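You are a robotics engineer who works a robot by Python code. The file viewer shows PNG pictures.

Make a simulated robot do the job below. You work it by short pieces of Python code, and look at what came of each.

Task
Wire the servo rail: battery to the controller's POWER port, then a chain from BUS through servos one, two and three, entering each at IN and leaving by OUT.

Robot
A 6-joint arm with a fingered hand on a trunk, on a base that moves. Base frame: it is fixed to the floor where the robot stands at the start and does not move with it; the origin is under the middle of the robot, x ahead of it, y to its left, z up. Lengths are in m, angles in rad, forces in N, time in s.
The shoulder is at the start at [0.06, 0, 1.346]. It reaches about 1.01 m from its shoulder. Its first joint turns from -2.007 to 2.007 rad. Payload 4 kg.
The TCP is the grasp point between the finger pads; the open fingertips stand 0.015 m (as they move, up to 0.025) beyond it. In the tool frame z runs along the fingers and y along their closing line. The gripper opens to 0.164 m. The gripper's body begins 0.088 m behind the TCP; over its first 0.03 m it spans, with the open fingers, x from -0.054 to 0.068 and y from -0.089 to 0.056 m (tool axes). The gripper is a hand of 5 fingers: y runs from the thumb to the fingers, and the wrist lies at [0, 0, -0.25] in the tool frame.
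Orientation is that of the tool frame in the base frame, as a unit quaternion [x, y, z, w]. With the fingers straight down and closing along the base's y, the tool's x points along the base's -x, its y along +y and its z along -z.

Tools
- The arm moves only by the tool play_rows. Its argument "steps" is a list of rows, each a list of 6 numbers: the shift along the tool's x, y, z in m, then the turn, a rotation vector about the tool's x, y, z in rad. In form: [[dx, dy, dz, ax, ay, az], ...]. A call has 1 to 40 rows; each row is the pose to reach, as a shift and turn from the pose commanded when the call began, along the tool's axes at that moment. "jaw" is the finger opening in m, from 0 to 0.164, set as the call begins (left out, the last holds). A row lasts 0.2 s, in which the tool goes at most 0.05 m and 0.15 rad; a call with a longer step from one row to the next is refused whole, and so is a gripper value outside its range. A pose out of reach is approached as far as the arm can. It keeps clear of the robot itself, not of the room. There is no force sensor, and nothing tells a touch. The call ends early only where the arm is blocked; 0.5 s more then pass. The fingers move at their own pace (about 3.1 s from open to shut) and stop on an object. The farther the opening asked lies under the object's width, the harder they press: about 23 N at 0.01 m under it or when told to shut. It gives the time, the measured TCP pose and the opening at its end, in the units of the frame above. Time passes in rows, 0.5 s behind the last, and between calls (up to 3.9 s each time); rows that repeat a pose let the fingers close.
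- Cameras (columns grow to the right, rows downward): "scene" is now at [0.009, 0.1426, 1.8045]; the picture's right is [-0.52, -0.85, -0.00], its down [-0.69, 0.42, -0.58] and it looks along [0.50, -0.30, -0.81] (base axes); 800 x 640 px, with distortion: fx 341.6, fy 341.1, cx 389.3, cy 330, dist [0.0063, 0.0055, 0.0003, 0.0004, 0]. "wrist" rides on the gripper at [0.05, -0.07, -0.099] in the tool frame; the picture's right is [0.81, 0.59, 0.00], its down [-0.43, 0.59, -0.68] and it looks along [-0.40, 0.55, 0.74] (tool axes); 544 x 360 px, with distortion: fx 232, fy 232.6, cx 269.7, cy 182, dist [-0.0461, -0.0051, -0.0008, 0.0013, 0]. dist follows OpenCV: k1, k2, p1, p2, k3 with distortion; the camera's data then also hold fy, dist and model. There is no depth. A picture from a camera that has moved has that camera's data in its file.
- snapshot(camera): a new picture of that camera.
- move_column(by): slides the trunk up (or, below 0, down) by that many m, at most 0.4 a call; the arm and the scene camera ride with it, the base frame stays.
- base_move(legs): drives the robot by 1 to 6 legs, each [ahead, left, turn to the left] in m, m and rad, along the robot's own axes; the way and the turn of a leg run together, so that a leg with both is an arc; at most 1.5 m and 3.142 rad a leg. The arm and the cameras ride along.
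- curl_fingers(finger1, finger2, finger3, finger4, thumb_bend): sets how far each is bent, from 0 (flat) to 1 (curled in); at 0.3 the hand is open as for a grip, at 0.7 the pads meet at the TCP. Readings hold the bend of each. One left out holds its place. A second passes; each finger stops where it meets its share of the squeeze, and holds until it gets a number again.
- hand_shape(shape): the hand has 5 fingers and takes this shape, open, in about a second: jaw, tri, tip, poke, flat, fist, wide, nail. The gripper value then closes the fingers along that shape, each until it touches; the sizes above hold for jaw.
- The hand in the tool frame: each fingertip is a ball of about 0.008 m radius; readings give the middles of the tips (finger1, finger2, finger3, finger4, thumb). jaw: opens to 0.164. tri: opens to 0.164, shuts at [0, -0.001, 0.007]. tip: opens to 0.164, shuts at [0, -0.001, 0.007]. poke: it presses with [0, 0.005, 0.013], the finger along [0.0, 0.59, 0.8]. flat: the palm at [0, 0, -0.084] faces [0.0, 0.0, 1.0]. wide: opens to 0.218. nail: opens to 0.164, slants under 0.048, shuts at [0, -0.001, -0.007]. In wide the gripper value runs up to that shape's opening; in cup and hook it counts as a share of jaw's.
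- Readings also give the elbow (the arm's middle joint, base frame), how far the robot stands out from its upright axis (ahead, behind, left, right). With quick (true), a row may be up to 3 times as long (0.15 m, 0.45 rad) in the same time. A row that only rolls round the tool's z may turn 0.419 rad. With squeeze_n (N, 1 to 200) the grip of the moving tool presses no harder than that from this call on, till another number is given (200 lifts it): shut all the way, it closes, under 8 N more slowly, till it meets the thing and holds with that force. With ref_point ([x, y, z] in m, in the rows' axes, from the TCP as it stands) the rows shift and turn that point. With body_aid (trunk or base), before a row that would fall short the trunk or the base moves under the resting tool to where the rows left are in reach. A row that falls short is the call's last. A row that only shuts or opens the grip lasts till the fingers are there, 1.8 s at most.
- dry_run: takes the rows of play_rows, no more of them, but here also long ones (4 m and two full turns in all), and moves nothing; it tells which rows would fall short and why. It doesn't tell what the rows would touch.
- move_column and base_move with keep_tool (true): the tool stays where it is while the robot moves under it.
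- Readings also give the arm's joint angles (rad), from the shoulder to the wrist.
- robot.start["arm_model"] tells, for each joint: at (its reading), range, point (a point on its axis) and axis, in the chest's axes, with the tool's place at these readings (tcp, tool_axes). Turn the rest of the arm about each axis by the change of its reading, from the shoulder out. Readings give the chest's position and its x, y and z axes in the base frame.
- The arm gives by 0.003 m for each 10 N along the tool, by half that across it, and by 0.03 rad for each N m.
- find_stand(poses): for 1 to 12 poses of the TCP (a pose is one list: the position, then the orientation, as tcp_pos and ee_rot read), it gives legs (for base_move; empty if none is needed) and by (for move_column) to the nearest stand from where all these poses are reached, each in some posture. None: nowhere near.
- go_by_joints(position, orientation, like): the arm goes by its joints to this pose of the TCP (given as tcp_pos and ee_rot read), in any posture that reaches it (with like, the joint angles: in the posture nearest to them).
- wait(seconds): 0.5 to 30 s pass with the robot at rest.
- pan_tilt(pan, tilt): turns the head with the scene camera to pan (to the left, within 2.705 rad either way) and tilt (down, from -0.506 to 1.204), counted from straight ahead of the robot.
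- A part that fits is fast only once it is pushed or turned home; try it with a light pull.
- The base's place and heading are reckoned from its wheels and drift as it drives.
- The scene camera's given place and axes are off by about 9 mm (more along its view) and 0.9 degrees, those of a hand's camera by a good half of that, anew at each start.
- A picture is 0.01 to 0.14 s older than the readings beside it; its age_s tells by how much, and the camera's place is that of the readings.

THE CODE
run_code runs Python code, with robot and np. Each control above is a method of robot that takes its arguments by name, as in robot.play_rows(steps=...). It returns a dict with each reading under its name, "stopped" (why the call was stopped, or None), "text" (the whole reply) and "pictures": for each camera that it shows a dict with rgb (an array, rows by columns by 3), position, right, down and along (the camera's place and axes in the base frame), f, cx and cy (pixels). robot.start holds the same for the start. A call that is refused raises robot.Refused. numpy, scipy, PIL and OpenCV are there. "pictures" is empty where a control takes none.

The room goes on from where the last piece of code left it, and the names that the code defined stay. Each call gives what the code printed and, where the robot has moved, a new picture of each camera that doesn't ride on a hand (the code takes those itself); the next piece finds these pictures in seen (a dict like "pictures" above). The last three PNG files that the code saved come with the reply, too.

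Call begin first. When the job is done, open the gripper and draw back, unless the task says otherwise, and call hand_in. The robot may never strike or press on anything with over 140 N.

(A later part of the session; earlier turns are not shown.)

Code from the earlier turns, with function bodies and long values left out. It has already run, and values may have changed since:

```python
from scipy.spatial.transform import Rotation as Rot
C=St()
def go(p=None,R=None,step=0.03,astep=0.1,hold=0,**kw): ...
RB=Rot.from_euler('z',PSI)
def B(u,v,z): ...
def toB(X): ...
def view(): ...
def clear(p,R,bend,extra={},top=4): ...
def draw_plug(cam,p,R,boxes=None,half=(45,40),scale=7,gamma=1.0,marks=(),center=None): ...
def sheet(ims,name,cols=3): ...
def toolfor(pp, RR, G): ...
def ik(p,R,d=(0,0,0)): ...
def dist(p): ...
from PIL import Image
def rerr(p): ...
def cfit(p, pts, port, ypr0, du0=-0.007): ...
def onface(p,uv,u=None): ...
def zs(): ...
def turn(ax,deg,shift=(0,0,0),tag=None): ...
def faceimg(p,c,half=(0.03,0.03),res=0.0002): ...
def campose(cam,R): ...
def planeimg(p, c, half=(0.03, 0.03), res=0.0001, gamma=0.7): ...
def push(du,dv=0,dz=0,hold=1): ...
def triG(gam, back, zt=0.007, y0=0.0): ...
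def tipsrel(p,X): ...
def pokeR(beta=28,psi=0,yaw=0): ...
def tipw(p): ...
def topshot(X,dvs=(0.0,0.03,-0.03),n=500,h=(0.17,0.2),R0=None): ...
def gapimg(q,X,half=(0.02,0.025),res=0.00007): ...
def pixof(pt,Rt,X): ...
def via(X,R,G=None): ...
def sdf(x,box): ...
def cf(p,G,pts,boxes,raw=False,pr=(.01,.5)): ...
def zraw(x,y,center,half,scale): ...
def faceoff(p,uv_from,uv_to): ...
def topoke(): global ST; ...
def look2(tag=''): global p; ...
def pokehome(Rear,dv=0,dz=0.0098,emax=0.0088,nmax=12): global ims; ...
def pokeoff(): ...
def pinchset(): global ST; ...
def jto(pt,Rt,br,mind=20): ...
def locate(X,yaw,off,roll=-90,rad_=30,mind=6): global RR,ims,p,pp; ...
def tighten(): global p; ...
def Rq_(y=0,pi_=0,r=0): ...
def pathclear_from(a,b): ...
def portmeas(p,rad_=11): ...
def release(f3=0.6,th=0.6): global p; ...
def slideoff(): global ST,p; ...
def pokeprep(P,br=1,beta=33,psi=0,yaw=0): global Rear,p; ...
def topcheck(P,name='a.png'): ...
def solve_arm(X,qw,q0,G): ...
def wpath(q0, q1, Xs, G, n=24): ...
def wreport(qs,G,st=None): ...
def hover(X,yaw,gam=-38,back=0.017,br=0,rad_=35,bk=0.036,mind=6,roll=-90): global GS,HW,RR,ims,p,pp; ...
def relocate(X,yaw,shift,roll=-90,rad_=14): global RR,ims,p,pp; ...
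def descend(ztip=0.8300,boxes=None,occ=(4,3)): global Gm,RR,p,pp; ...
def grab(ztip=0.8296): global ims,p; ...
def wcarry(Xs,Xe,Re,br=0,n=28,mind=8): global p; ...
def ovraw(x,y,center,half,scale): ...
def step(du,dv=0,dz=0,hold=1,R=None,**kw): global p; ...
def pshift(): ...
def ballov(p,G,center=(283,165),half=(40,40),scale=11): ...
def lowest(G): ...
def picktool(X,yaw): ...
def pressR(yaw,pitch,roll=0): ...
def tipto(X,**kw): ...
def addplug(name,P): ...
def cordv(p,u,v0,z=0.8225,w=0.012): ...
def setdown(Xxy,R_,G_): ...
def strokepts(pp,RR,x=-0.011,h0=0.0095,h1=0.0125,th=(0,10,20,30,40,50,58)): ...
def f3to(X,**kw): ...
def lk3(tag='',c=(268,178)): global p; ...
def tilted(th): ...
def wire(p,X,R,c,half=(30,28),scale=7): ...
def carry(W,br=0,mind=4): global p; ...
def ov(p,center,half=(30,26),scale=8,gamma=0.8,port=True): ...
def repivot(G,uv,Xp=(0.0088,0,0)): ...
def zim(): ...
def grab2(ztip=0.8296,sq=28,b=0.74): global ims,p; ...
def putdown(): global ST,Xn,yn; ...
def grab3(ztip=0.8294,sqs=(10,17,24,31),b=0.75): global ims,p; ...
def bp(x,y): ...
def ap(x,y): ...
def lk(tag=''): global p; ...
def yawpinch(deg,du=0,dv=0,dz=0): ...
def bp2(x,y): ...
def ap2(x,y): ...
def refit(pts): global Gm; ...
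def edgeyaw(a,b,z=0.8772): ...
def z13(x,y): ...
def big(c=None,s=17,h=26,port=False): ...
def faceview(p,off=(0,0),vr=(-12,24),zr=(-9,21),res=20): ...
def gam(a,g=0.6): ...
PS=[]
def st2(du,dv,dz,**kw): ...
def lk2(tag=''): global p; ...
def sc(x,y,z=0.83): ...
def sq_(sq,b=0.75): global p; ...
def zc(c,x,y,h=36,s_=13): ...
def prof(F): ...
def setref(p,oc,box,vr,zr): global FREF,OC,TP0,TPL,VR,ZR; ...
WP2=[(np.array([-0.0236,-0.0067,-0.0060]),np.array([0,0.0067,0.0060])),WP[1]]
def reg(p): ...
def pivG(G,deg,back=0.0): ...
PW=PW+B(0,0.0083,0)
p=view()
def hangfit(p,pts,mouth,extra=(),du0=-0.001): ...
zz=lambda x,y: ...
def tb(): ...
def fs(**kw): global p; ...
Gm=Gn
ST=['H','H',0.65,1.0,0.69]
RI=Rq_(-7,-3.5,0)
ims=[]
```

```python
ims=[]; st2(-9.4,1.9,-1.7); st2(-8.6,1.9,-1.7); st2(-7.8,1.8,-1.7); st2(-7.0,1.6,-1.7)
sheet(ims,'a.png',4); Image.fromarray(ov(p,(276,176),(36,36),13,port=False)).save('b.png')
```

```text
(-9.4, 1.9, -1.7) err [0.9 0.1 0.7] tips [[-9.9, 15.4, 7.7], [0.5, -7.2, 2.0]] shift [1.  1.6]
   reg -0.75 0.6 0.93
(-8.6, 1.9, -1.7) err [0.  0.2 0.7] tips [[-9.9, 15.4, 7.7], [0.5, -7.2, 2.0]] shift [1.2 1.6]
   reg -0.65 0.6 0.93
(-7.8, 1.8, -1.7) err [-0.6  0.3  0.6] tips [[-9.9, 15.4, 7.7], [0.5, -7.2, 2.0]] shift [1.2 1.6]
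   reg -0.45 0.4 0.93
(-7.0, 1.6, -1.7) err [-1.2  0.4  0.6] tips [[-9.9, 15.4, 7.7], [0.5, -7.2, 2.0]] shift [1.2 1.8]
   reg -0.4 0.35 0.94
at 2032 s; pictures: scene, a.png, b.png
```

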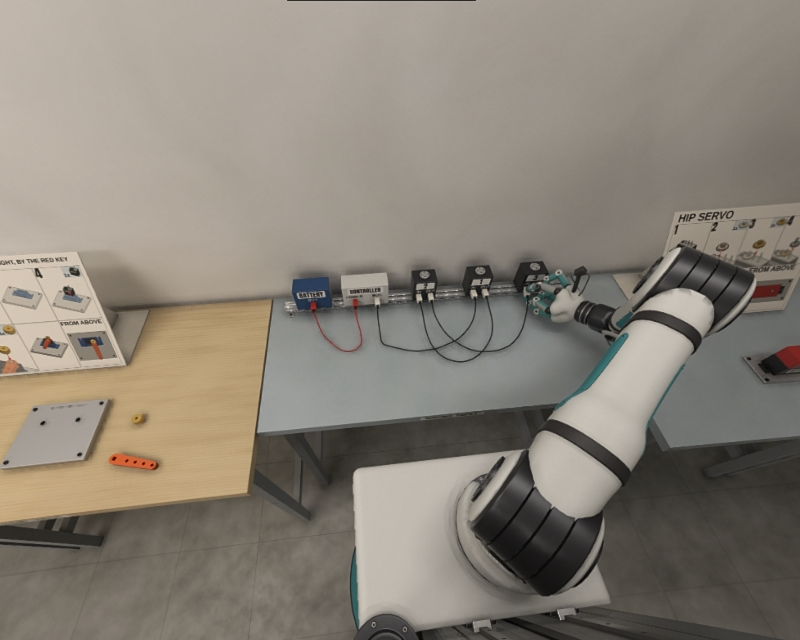

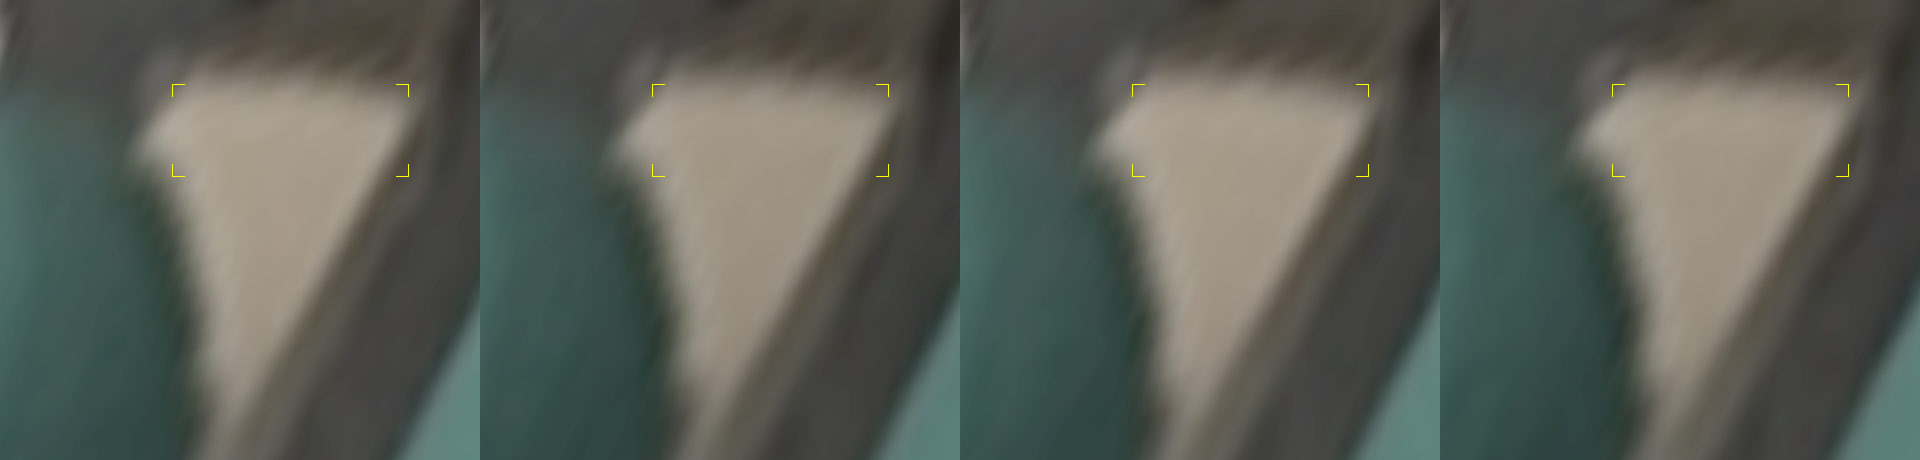

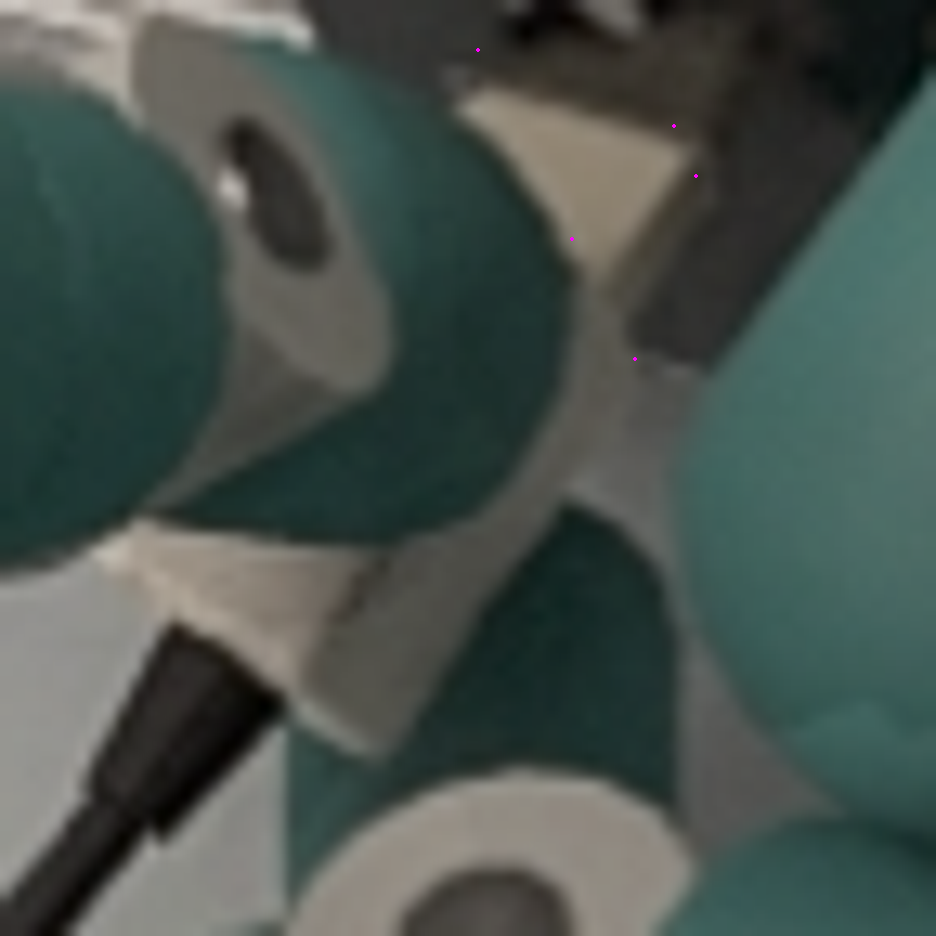

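```python
ims=[]; st2(-12.0,1.9,-1.7); st2(-11.0,2.0,-1.6); st2(-10.0,2.0,-1.6); st2(-9.1,2.0,-1.6)
sheet(ims,'a.png',4); Image.fromarray(ov(p,(276,176),(36,36),13,port=False)).save('b.png')
```

```text
(-12.0, 1.9, -1.7) err [0.1 0.9 1. ] tips [[-9.9, 15.4, 7.7], [0.5, -7.2, 2.0]] shift [1.  0.8]
   reg -0.45 0.15 0.94
(-11.0, 2.0, -1.6) err [0.4 0.9 0.7] tips [[-9.9, 15.4, 7.7], [0.5, -7.2, 2.0]] shift [1.  0.8]
   reg 0.05 0.55 0.94
(-10.0, 2.0, -1.6) err [0.2 0.5 0.9] tips [[-9.9, 15.4, 7.7], [0.5, -7.2, 2.0]] shift [1.  0.8]
   reg -0.55 0.55 0.93
(-9.1, 2.0, -1.6) err [-0.4  0.2  0.8] tips [[-9.9, 15.4, 7.7], [0.5, -7.2, 2.0]] shift [0.8 1. ]
   reg -0.5 0.7 0.93
at 2034 s; pictures: scene, a.png, b.png
```

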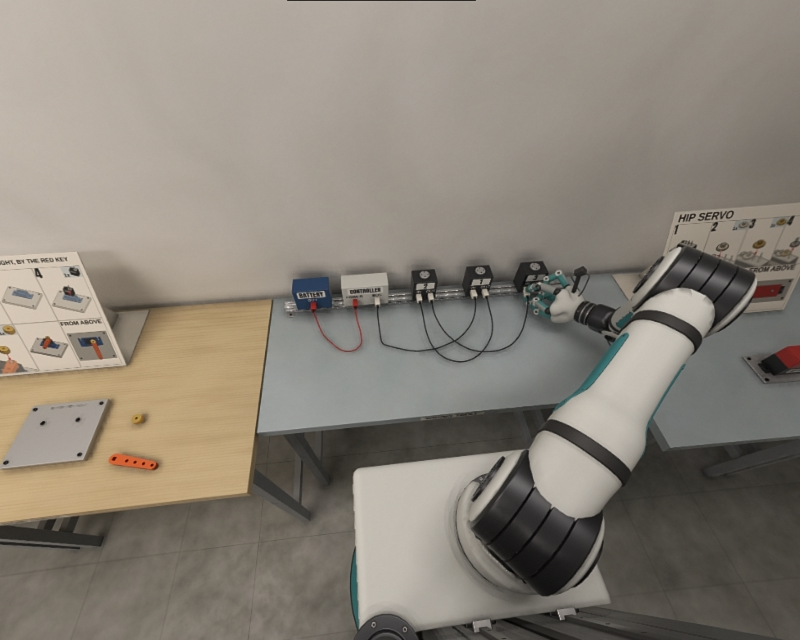

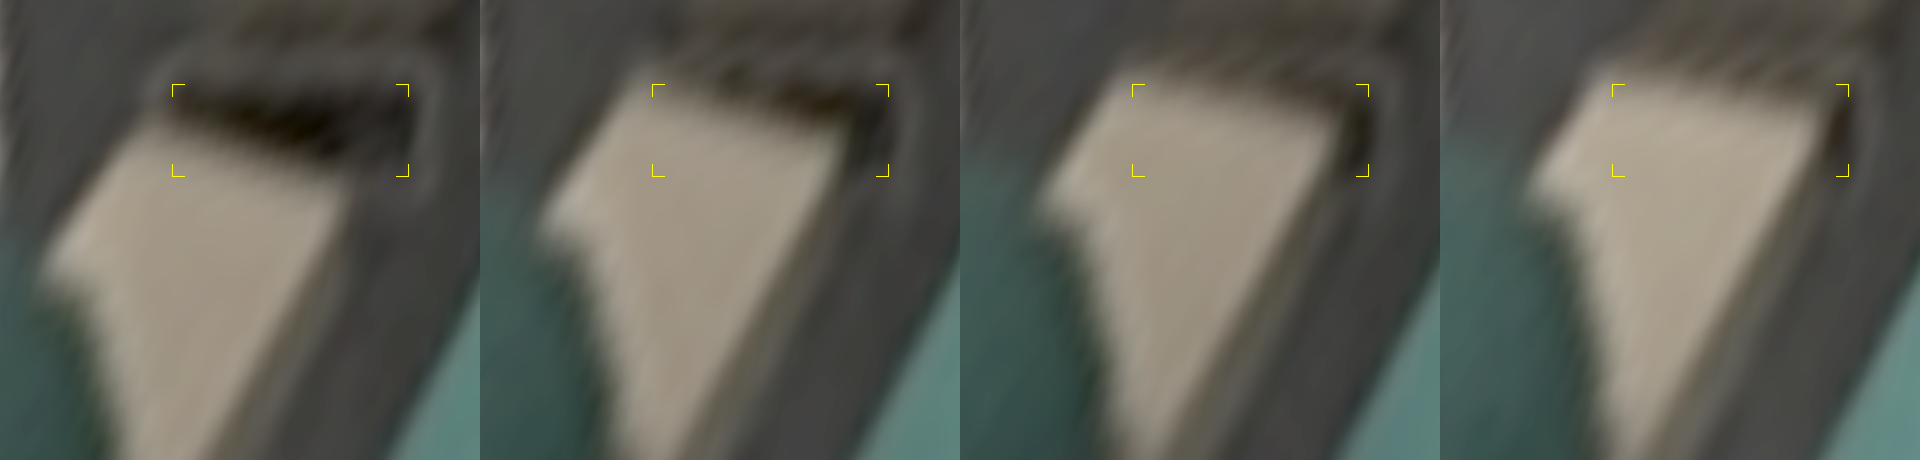

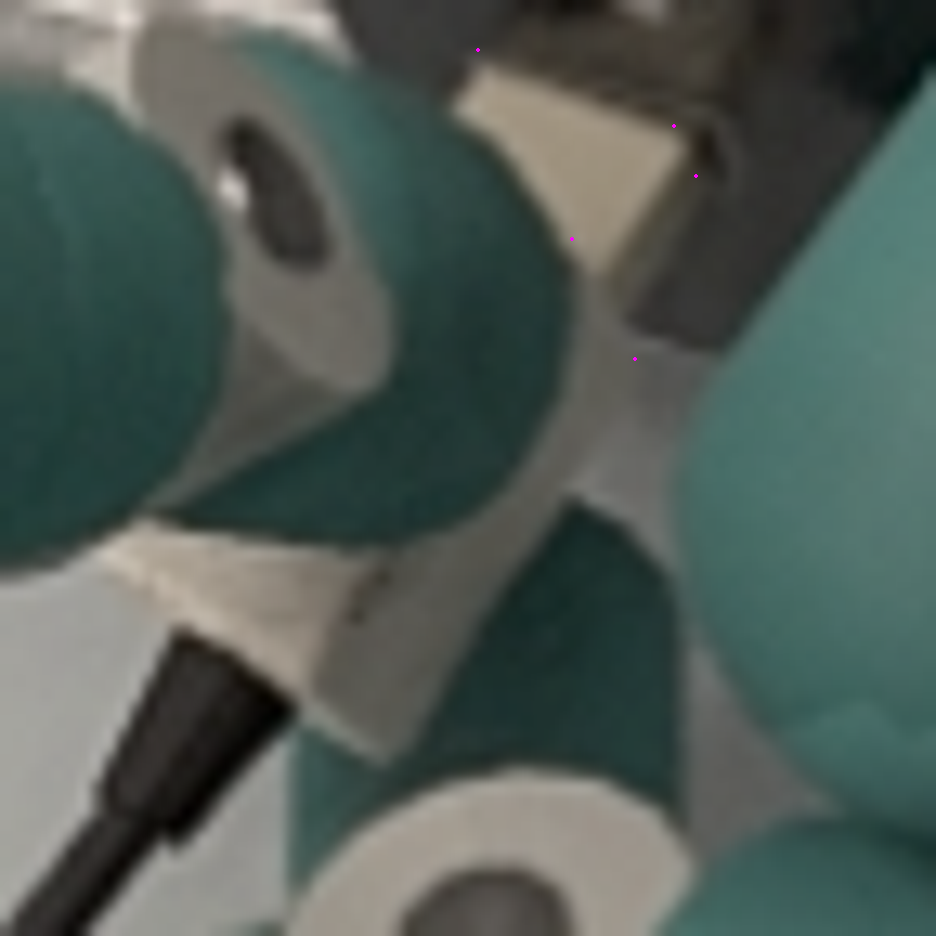

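```python
ims=[]; st2(-11.8,1.4,-1.9); st2(-11.0,1.3,-1.9); st2(-10.1,1.3,-1.9); st2(-9.2,1.3,-1.9)
sheet(ims,'a.png',4)
```

```text
(-11.8, 1.4, -1.9) err [0.5 1.4 1.5] tips [[-9.9, 15.4, 7.7], [0.5, -7.2, 2.0]] shift [0.8 0.6]
   reg -2.45 -0.3 0.94
(-11.0, 1.3, -1.9) err [-0.5  0.5  0.4] tips [[-9.9, 15.4, 7.7], [0.5, -7.2, 2.0]] shift [0.6 0.6]
   reg -2.7 3.6 0.93
(-10.1, 1.3, -1.9) err [-1.4  0.6  0.3] tips [[-9.9, 15.4, 7.7], [0.5, -7.2, 2.0]] shift [0.6 0.6]
   reg -2.55 3.4 0.93
(-9.2, 1.3, -1.9) err [-0.9  0.6  0.9] tips [[-9.9, 15.4, 7.7], [0.5, -7.2, 2.0]] shift [0.6 0.6]
   reg -0.3 1.3 0.93
at 2037 s; pictures: scene, a.png
```

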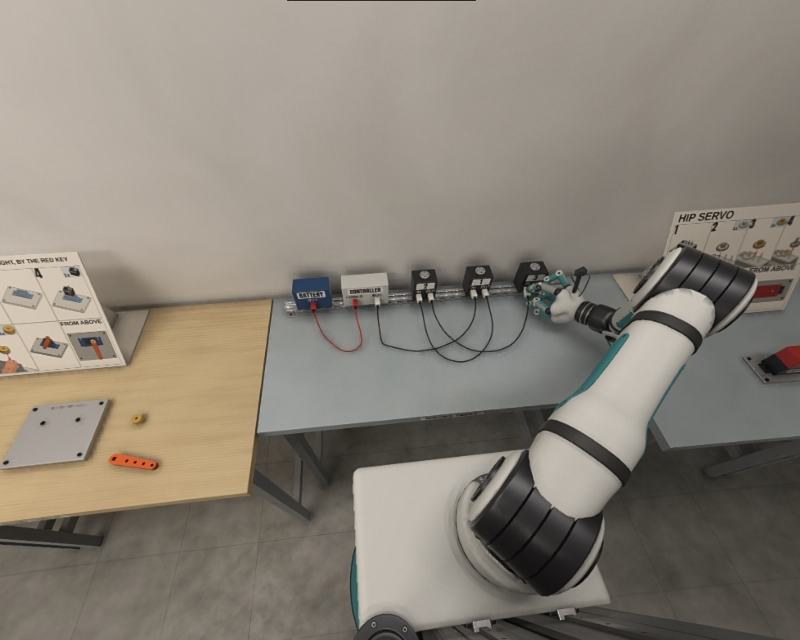

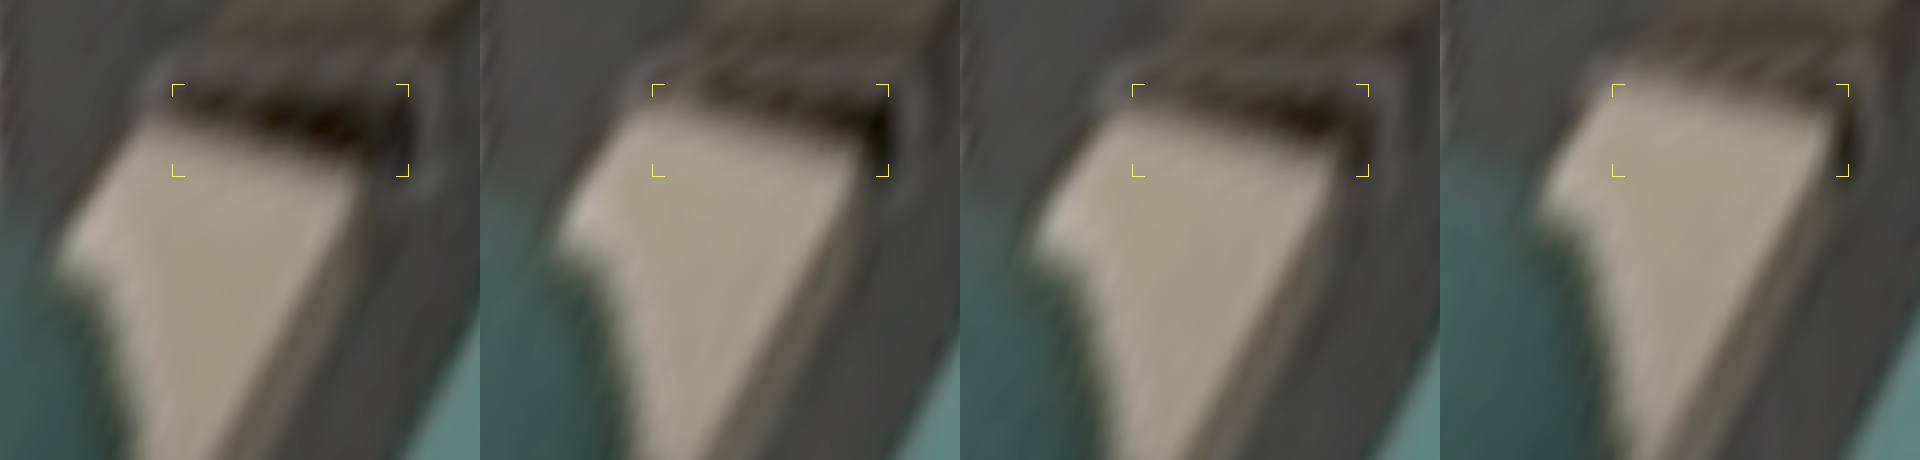

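```python
ims=[]; st2(-8.4,1.2,-1.9); st2(-7.6,1.1,-1.9); st2(-6.8,1.0,-1.9)
sheet(ims,'a.png',4); Image.fromarray(ov(p,(276,176),(36,36),13,port=False)).save('b.png')
```

```text
(-8.4, 1.2, -1.9) err [-1.2 -0.5  1.2] tips [[-9.9, 15.4, 7.7], [0.5, -7.2, 2.0]] shift [0.  0.4]
   reg -1.2 2.25 0.93
(-7.6, 1.1, -1.9) err [-0.4  0.7  1.3] tips [[-9.9, 15.4, 7.7], [0.5, -7.2, 2.0]] shift [0.2 1.2]
   reg -1.45 -0.25 0.93
(-6.8, 1.0, -1.9) err [-1.3  0.5  1.4] tips [[-9.9, 15.4, 7.7], [-0.2, -6.2, 0.1]] shift [0.2 2.2]
   reg -2.75 0.9 0.92
at 2038 s; pictures: scene, a.png, b.png
```

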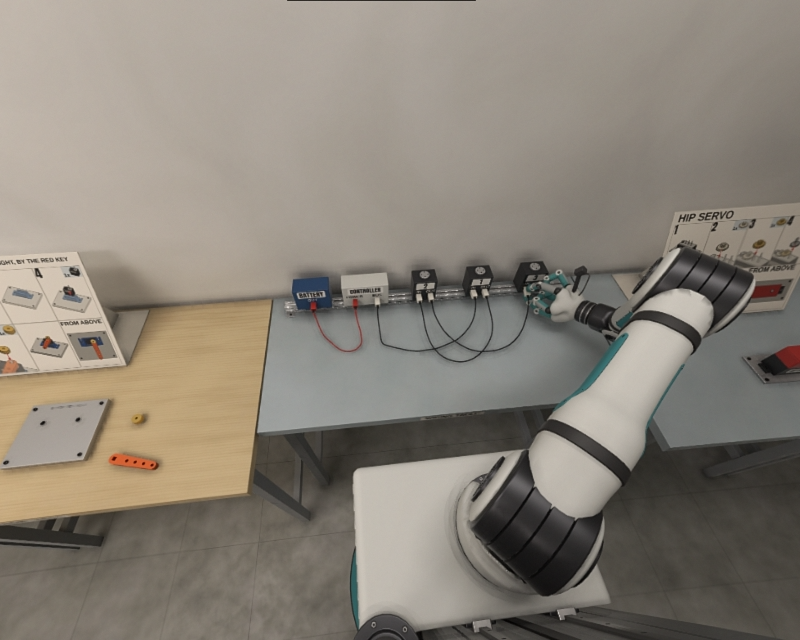

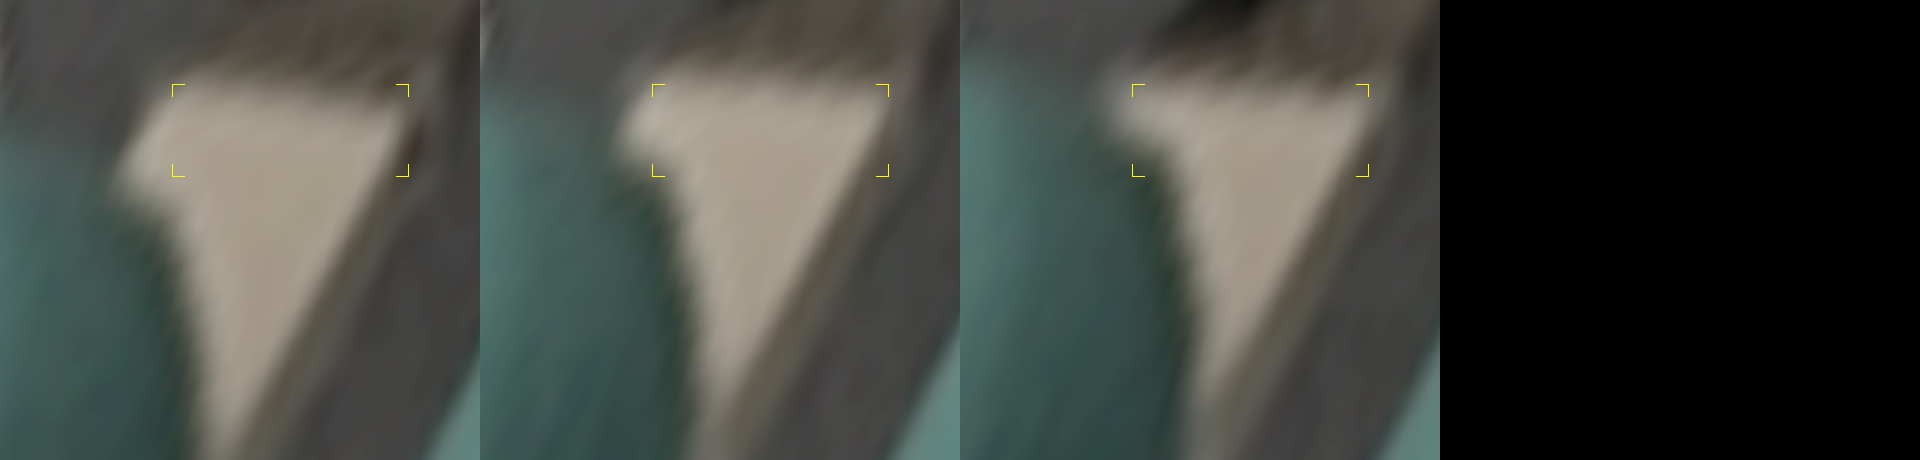

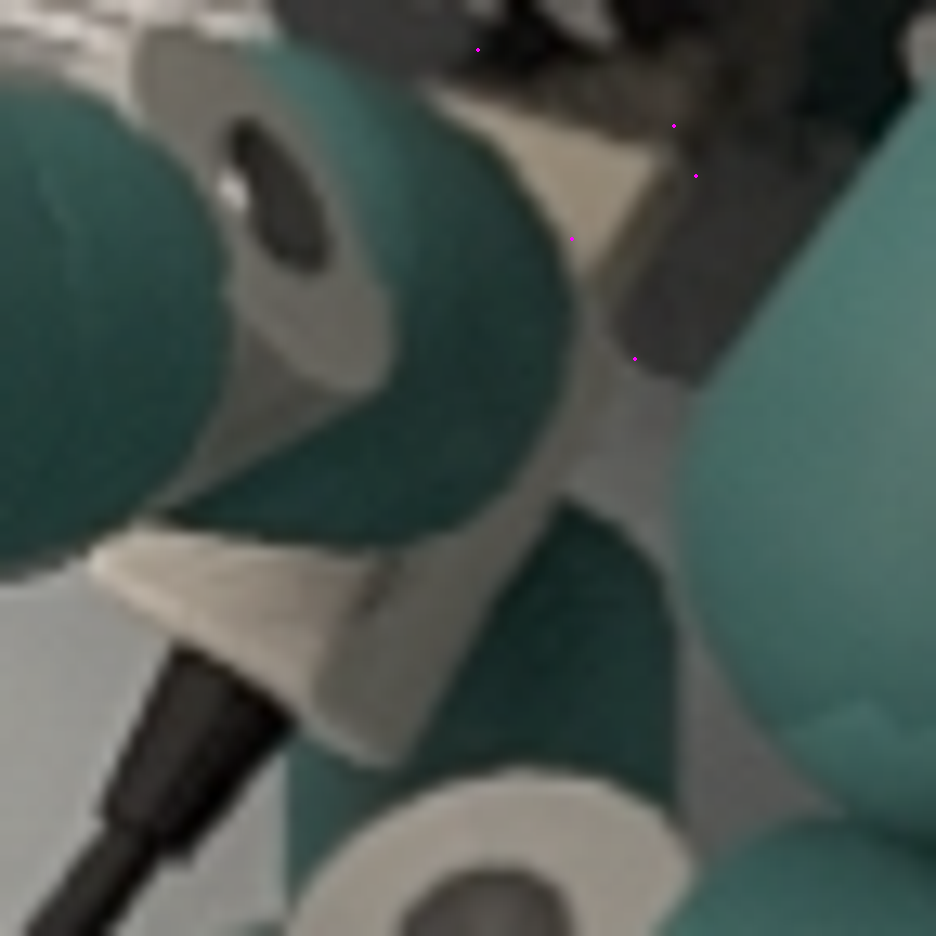

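```python
mP=Gm[0]+Gm[1]@np.array([-0.012,-0.004,0]); RH0=C.R
print((toB(C.p+C.R.apply(mP)-PW)*1e3).round(1))
def hp(u,v,z,dy,dp=0,hold=1):
    global p
    Rt=RB*Rot.from_euler('ZY',[dy,dp],degrees=True)*RB.inv()*RH0; pt=PW+B(u,v,z)*1e-3-Rt.apply(mP)
    go(pt,Rt,hold=hold,step=0.004); p=view(); PS.append(p)
    act=toB((p['pt']+p['pm'])/2+p['Rt'].apply(mP)-PW)*1e3
    print((u,v,z,dy),'act',act.round(1),'tips',(p['tips'][[2,4]]*1e3).round(1).tolist(),clear(pt,Rt,ST,top=1))
    ims.append(reg(p)); im2.append(ov(p,(276,172),(36,36),6,port=False))
ims=[]; im2=[]
hp(-19.0,-2.3,-2.4,-2); hp(-18.8,-3.1,-2.2,-4); hp(-18.6,-3.7,-2.0,-6)
sheet(ims,'a.png',4); sheet(im2,'b.png',4)
```

```text
[-19.2  -1.5  -2.6]
(-19.0, -2.3, -2.4, -2) act [-19.9  -1.5  -1.3] tips [[-9.9, 15.4, 7.7], [-0.2, -6.2, 0.1]] [(5.0, 'finger1.1', 's3')]
   reg -0.9 0.2 0.93
(-18.8, -3.1, -2.2, -4) act [-19.3  -1.6  -0.9] tips [[-9.9, 15.4, 7.7], [-0.2, -6.2, 0.1]] [(6.3, 'finger1.1', 's3')]
   reg -1.55 0.65 0.93
(-18.6, -3.7, -2.0, -6) act [-18.2  -2.7  -1.8] tips [[-8.5, 9.8, 5.7], [0.3, -15.0, 7.5]] [(6.0, 'thumb_bend.2', 's3')]
   reg -1.1 -0.1 0.45
at 2040 s; pictures: scene, a.png, b.png
```

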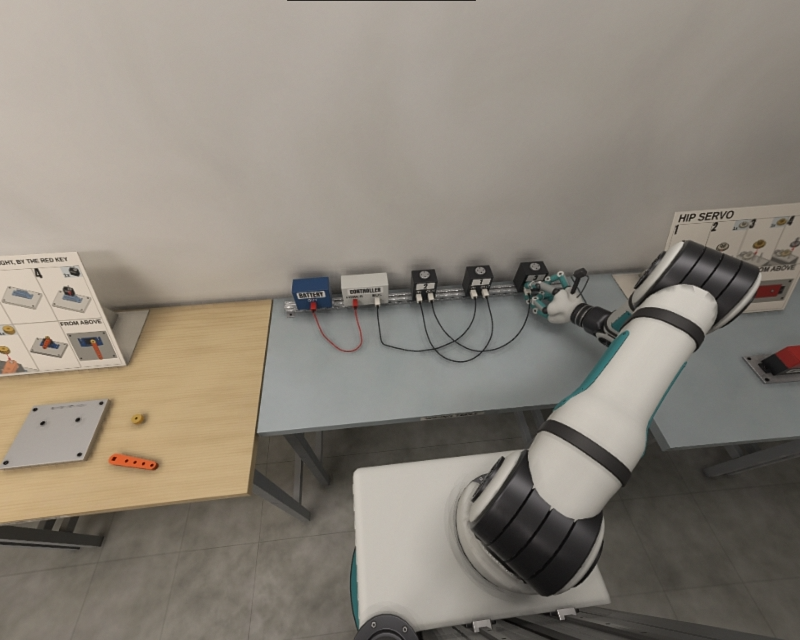

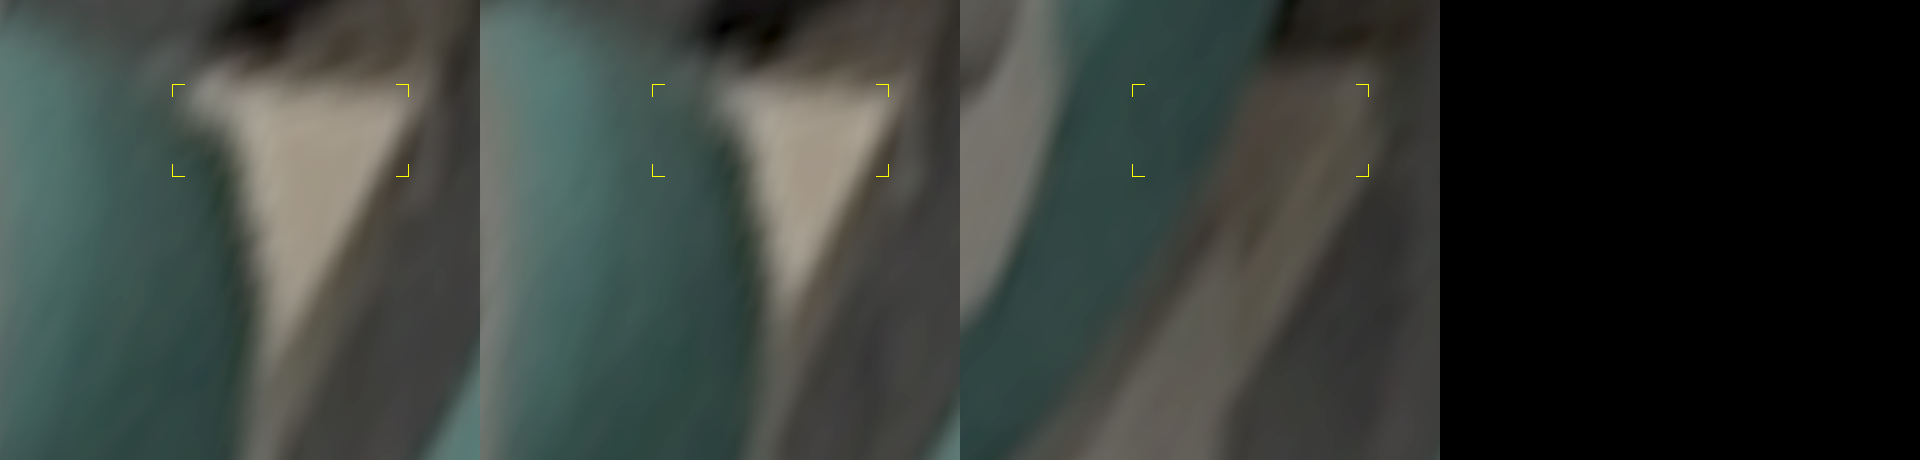

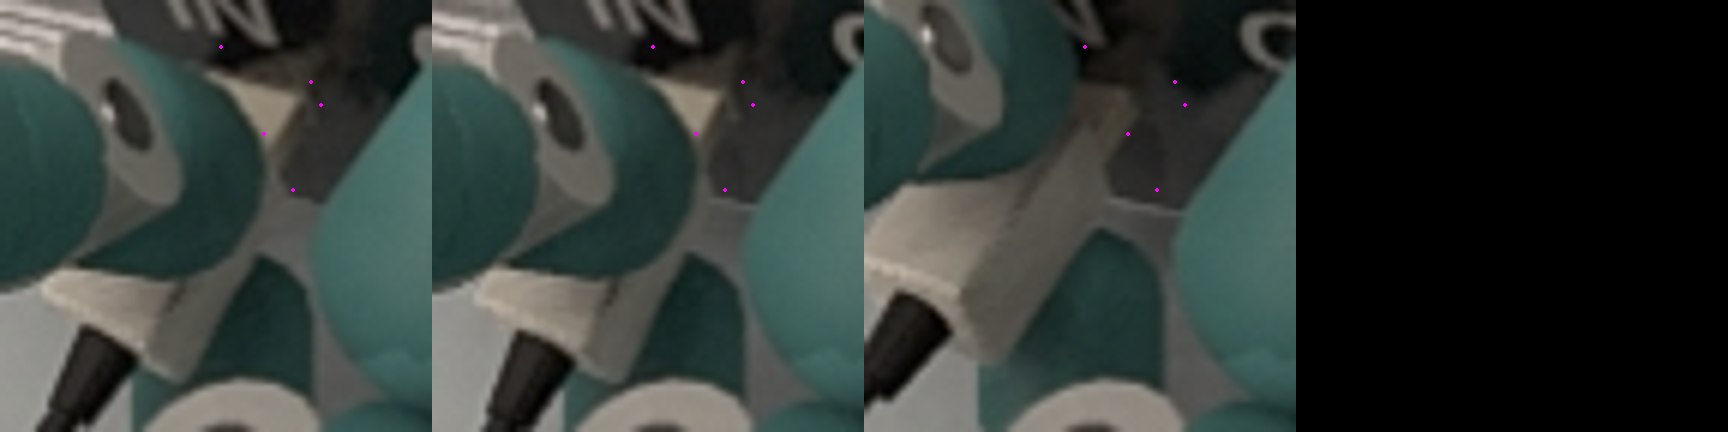

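```python
C.r=robot.wait(seconds=0.5); p=view(); print(C.r['bend'],(p['tips'][[2,4]]*1e3).round(1).tolist(),tb(),dist(p))
Image.fromarray(ov(p,(268,168),(36,36),13,port=False)).save('b.png')
s=robot.snapshot(camera='scene')['pictures']['scene']
Image.fromarray(s['rgb'][255:345,490:610]).resize((960,720),Image.BICUBIC).save('a.png')
```

```text
[0.75, 0.75, 0.67, 1.0, 0.68] [[-6.1, 12.5, 6.0], [0.6, -11.9, 4.4]] [[-18.6, -5.8, -10.4], [-13.7, -1.7, 14.1]] 25.35369795513073
at 2041 s; pictures: scene, b.png, a.png
```

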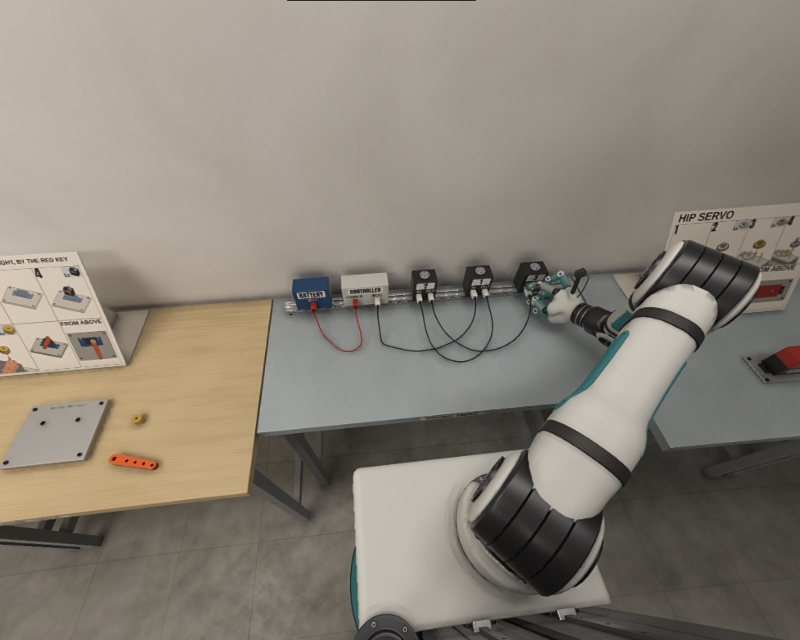

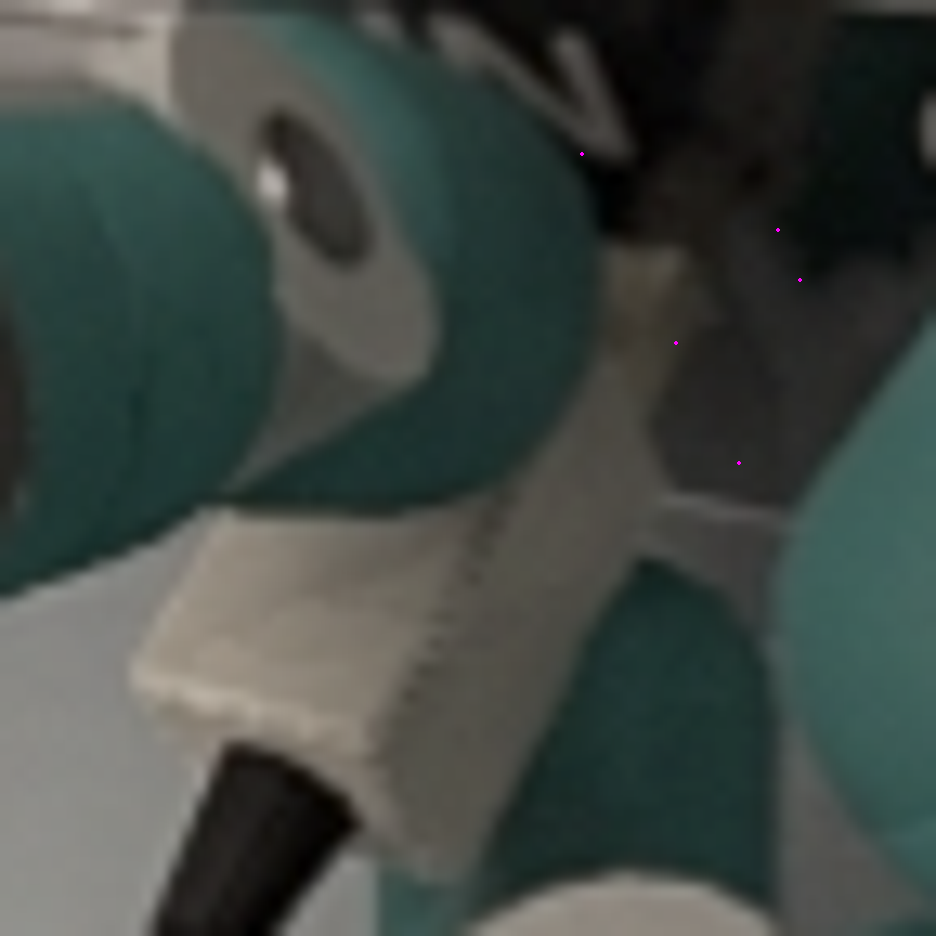

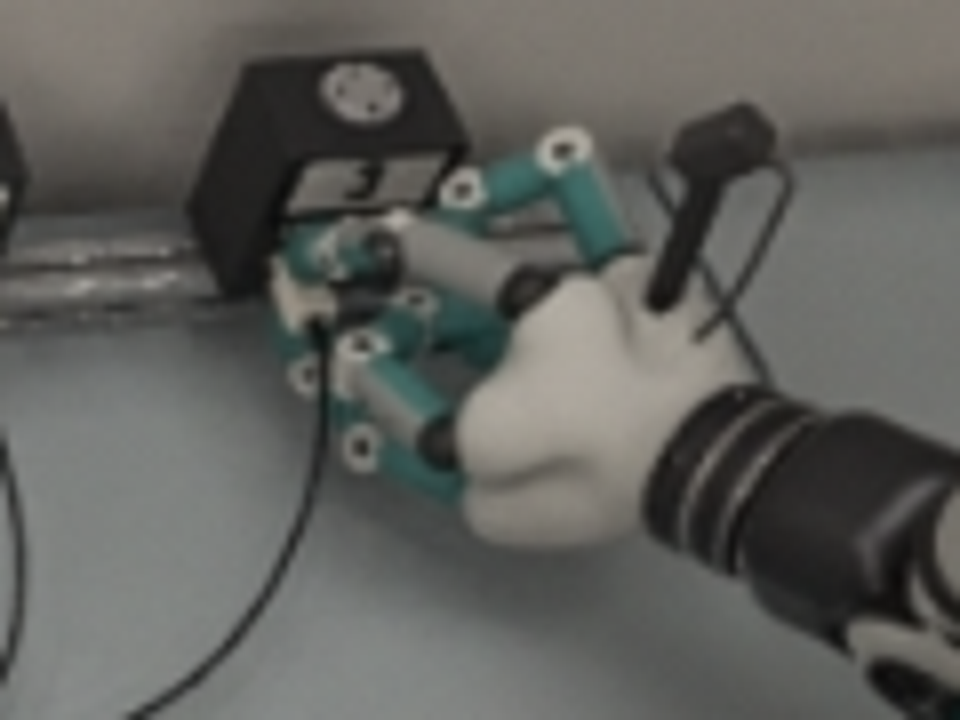

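```python
zz=lambda x,y: np.array([268-36+x/13-.5,168-36+y/13-.5])
pts=[((-.0236,-.0067,.006),zz(372,740)),((-.0236,.0067,.006),zz(130,672)),((-.0236,-.0067,-.006),zz(462,888)),((0,-.0067,-.006),zz(678,490)),((.0070,-.0059,.0023),zz(685,250))]
Gn=cf(p,Gm,pts,WP2,raw=True)
o=p['pt']+p['Rt'].apply(Gn[0]); R=p['Rt']*Rot.from_matrix(Gn[1])
print('plug now',(toB(o-PW)*1e3).round(1),'nose',(toB(o+R.apply([.0088,0,0])-PW)*1e3).round(1))
T=p['pt']+p['Rt'].apply(p['tips'][[2,4]])
Image.fromarray(draw_plug(p,o,R,boxes=WP2,scale=13,half=(36,36),gamma=0.7,marks=[T[0],T[1]])[::-1,::-1]).save('a.png')
```

```text
res [ 0.   0.1  0.1  0.  -0.1 -0.3  0.2 -0.2 -0.2  1.3] sdf [np.float64(6.7), np.float64(6.4)] sd [0.3 0.4 0.4] [1.2 1.  1.1]
  tip [ 3.4 -1.1 21.5] ypr [-4.8  5.8 -4.8] [[-9.1, -5.3, -12.7], [-7.0, -2.9, 12.4]]
plug now [-7.9 -0.3  0.8] nose [ 0.8 -1.  -0.1]
at 2041 s; pictures: a.png
```

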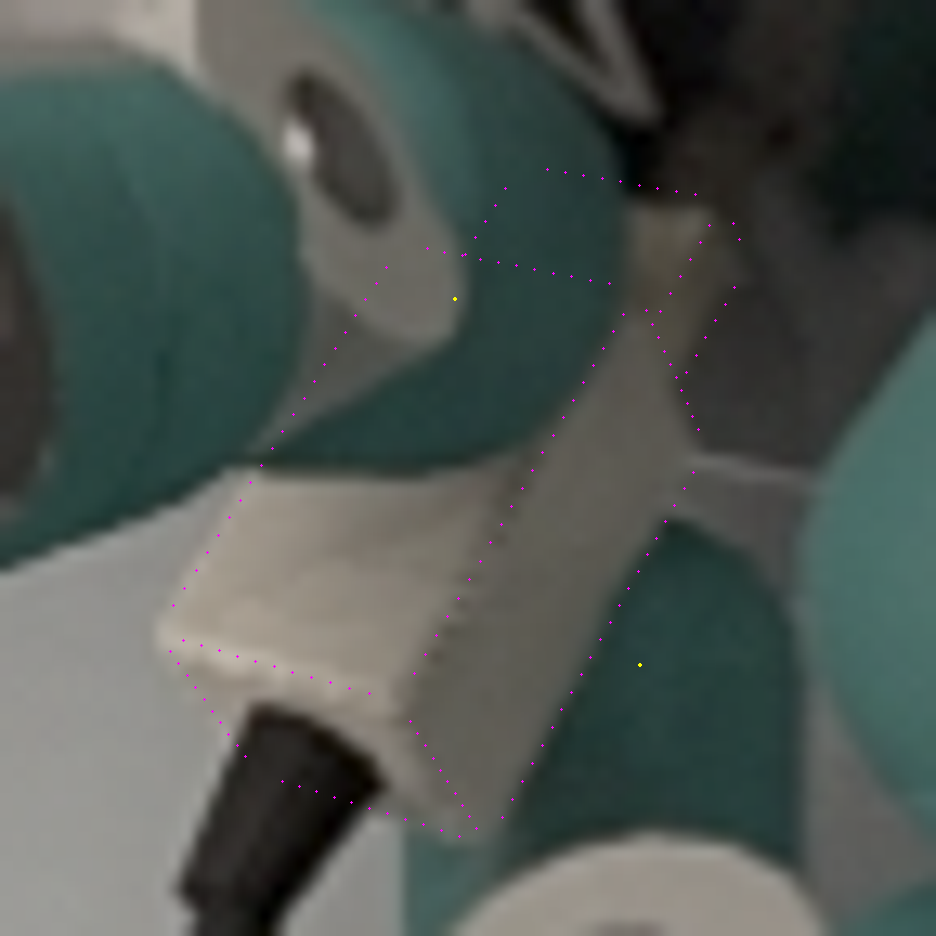

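```python
def hp(u,v,z,dy,dp=0,hold=2):
    global p
    Rt=RB*Rot.from_euler('ZY',[dy,dp],degrees=True)*RB.inv()*RH0; pt=PW+B(u,v,z)*1e-3-Rt.apply(mP)
    go(pt,Rt,hold=hold,step=0.004); p=view(); PS.append(p)
    act=toB((p['pt']+p['pm'])/2+p['Rt'].apply(mP)-PW)*1e3
    print((u,v,z,dy),'act',act.round(1),'tips',tb(),C.r['bend'])
    im2.append(ov(p,(268,168),(36,36),6,port=False,gamma=0.6))
im2=[ov(p,(268,168),(36,36),6,port=False,gamma=0.6)]
hp(-17.7,-3.7,-2.7,-6); hp(-16.7,-3.7,-3.0,-6)
sheet(im2,'a.png',3); Image.fromarray(ov(p,(268,168),(36,36),13,port=False,gamma=0.6)).save('b.png')
```

```text
(-17.7, -3.7, -2.7, -6) act [-17.6  -3.5  -1.5] tips [[-18.8, -5.6, -13.1], [-13.8, -3.1, 11.6]] [0.75, 0.75, 0.66, 1.0, 0.68]
(-16.7, -3.7, -3.0, -6) act [-17.6  -3.4  -1.5] tips [[-18.8, -5.6, -13.1], [-13.8, -3.0, 11.6]] [0.75, 0.75, 0.66, 1.0, 0.68]
at 2043 s; pictures: scene, a.png, b.png
```

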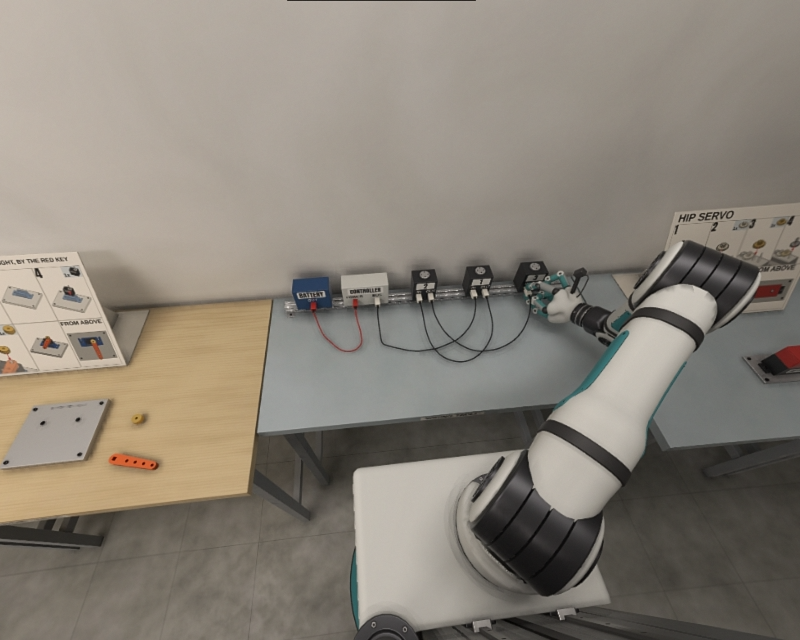

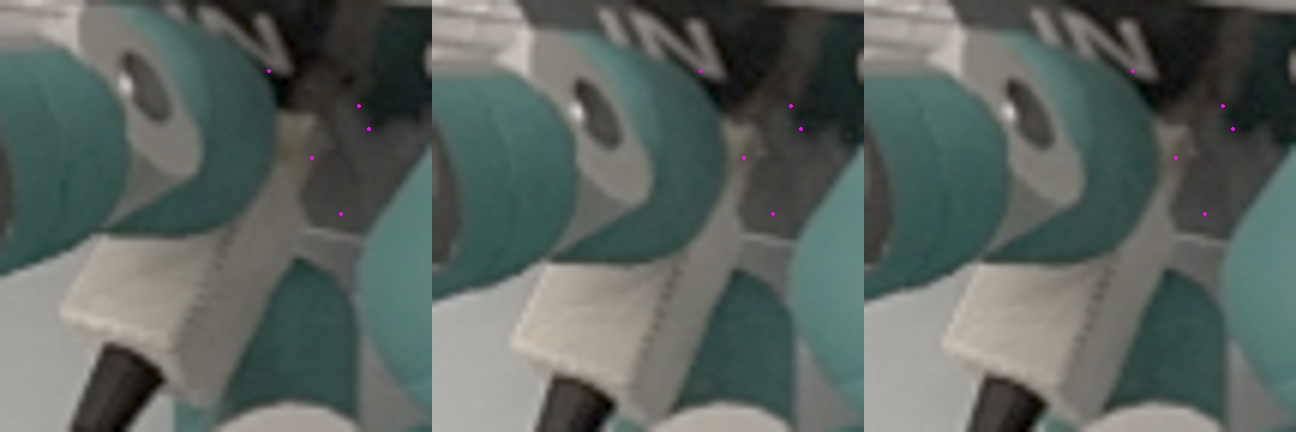

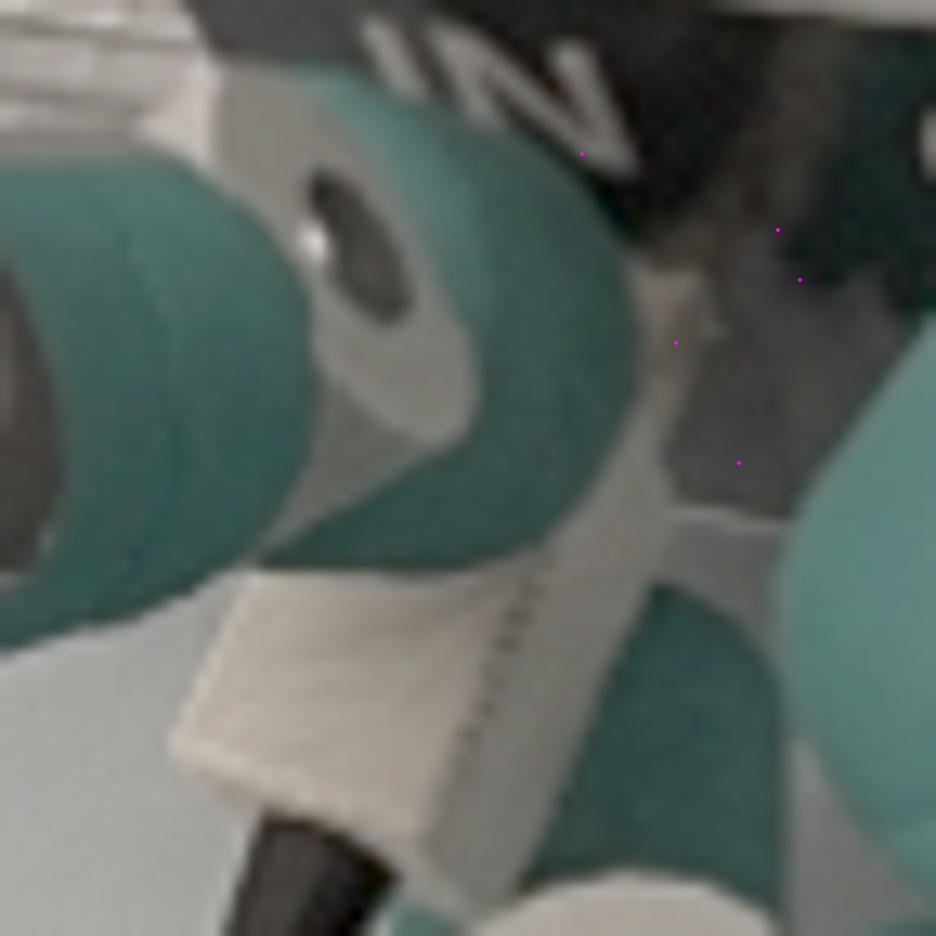

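```python
def infit(pts,mouth=None):
    global Gn,o,R
    P=[(X,zz(*xy)) for X,xy in pts]
    Gn=cf(p,Gn,P,WP2,raw=True)
    o=p['pt']+p['Rt'].apply(Gn[0]); R=p['Rt']*Rot.from_matrix(Gn[1])
    print('plug now',(toB(o-PW)*1e3).round(1),'nose',(toB(o+R.apply([.0088,0,0])-PW)*1e3).round(1))
    T=p['pt']+p['Rt'].apply(p['tips'][[2,4]])
    Image.fromarray(draw_plug(p,o,R,boxes=WP2,scale=13,half=(36,36),gamma=0.6,marks=[T[0],T[1]])[::-1,::-1]).save('a.png')
RTR,RTL,RBR,FBR=(-.0236,-.0067,.006),(-.0236,.0067,.006),(-.0236,-.0067,-.006),(0,-.0067,-.006)
infit([(RTR,(418,838)),(RTL,(168,742)),(FBR,(680,515)),((.0068,-.0059,.0023),(697,270))])
```

```text
res [ 0.2 -0.1 -0.2 -0.   0.2 -0.5 -0.2  2.7] sdf [np.float64(6.1), np.float64(6.1)] sd [0.3 0.4 0.4] [1.7 1.3 1.7]
  tip [ 3.5 -1.  20.4] ypr [-5.  -1.7  4.5] [[-10.5, -5.9, -12.1], [-5.0, -1.0, 12.1]]
plug now [-8.3 -1.5 -0.2] nose [ 0.5 -2.3  0. ]
at 2043 s; pictures: a.png
```

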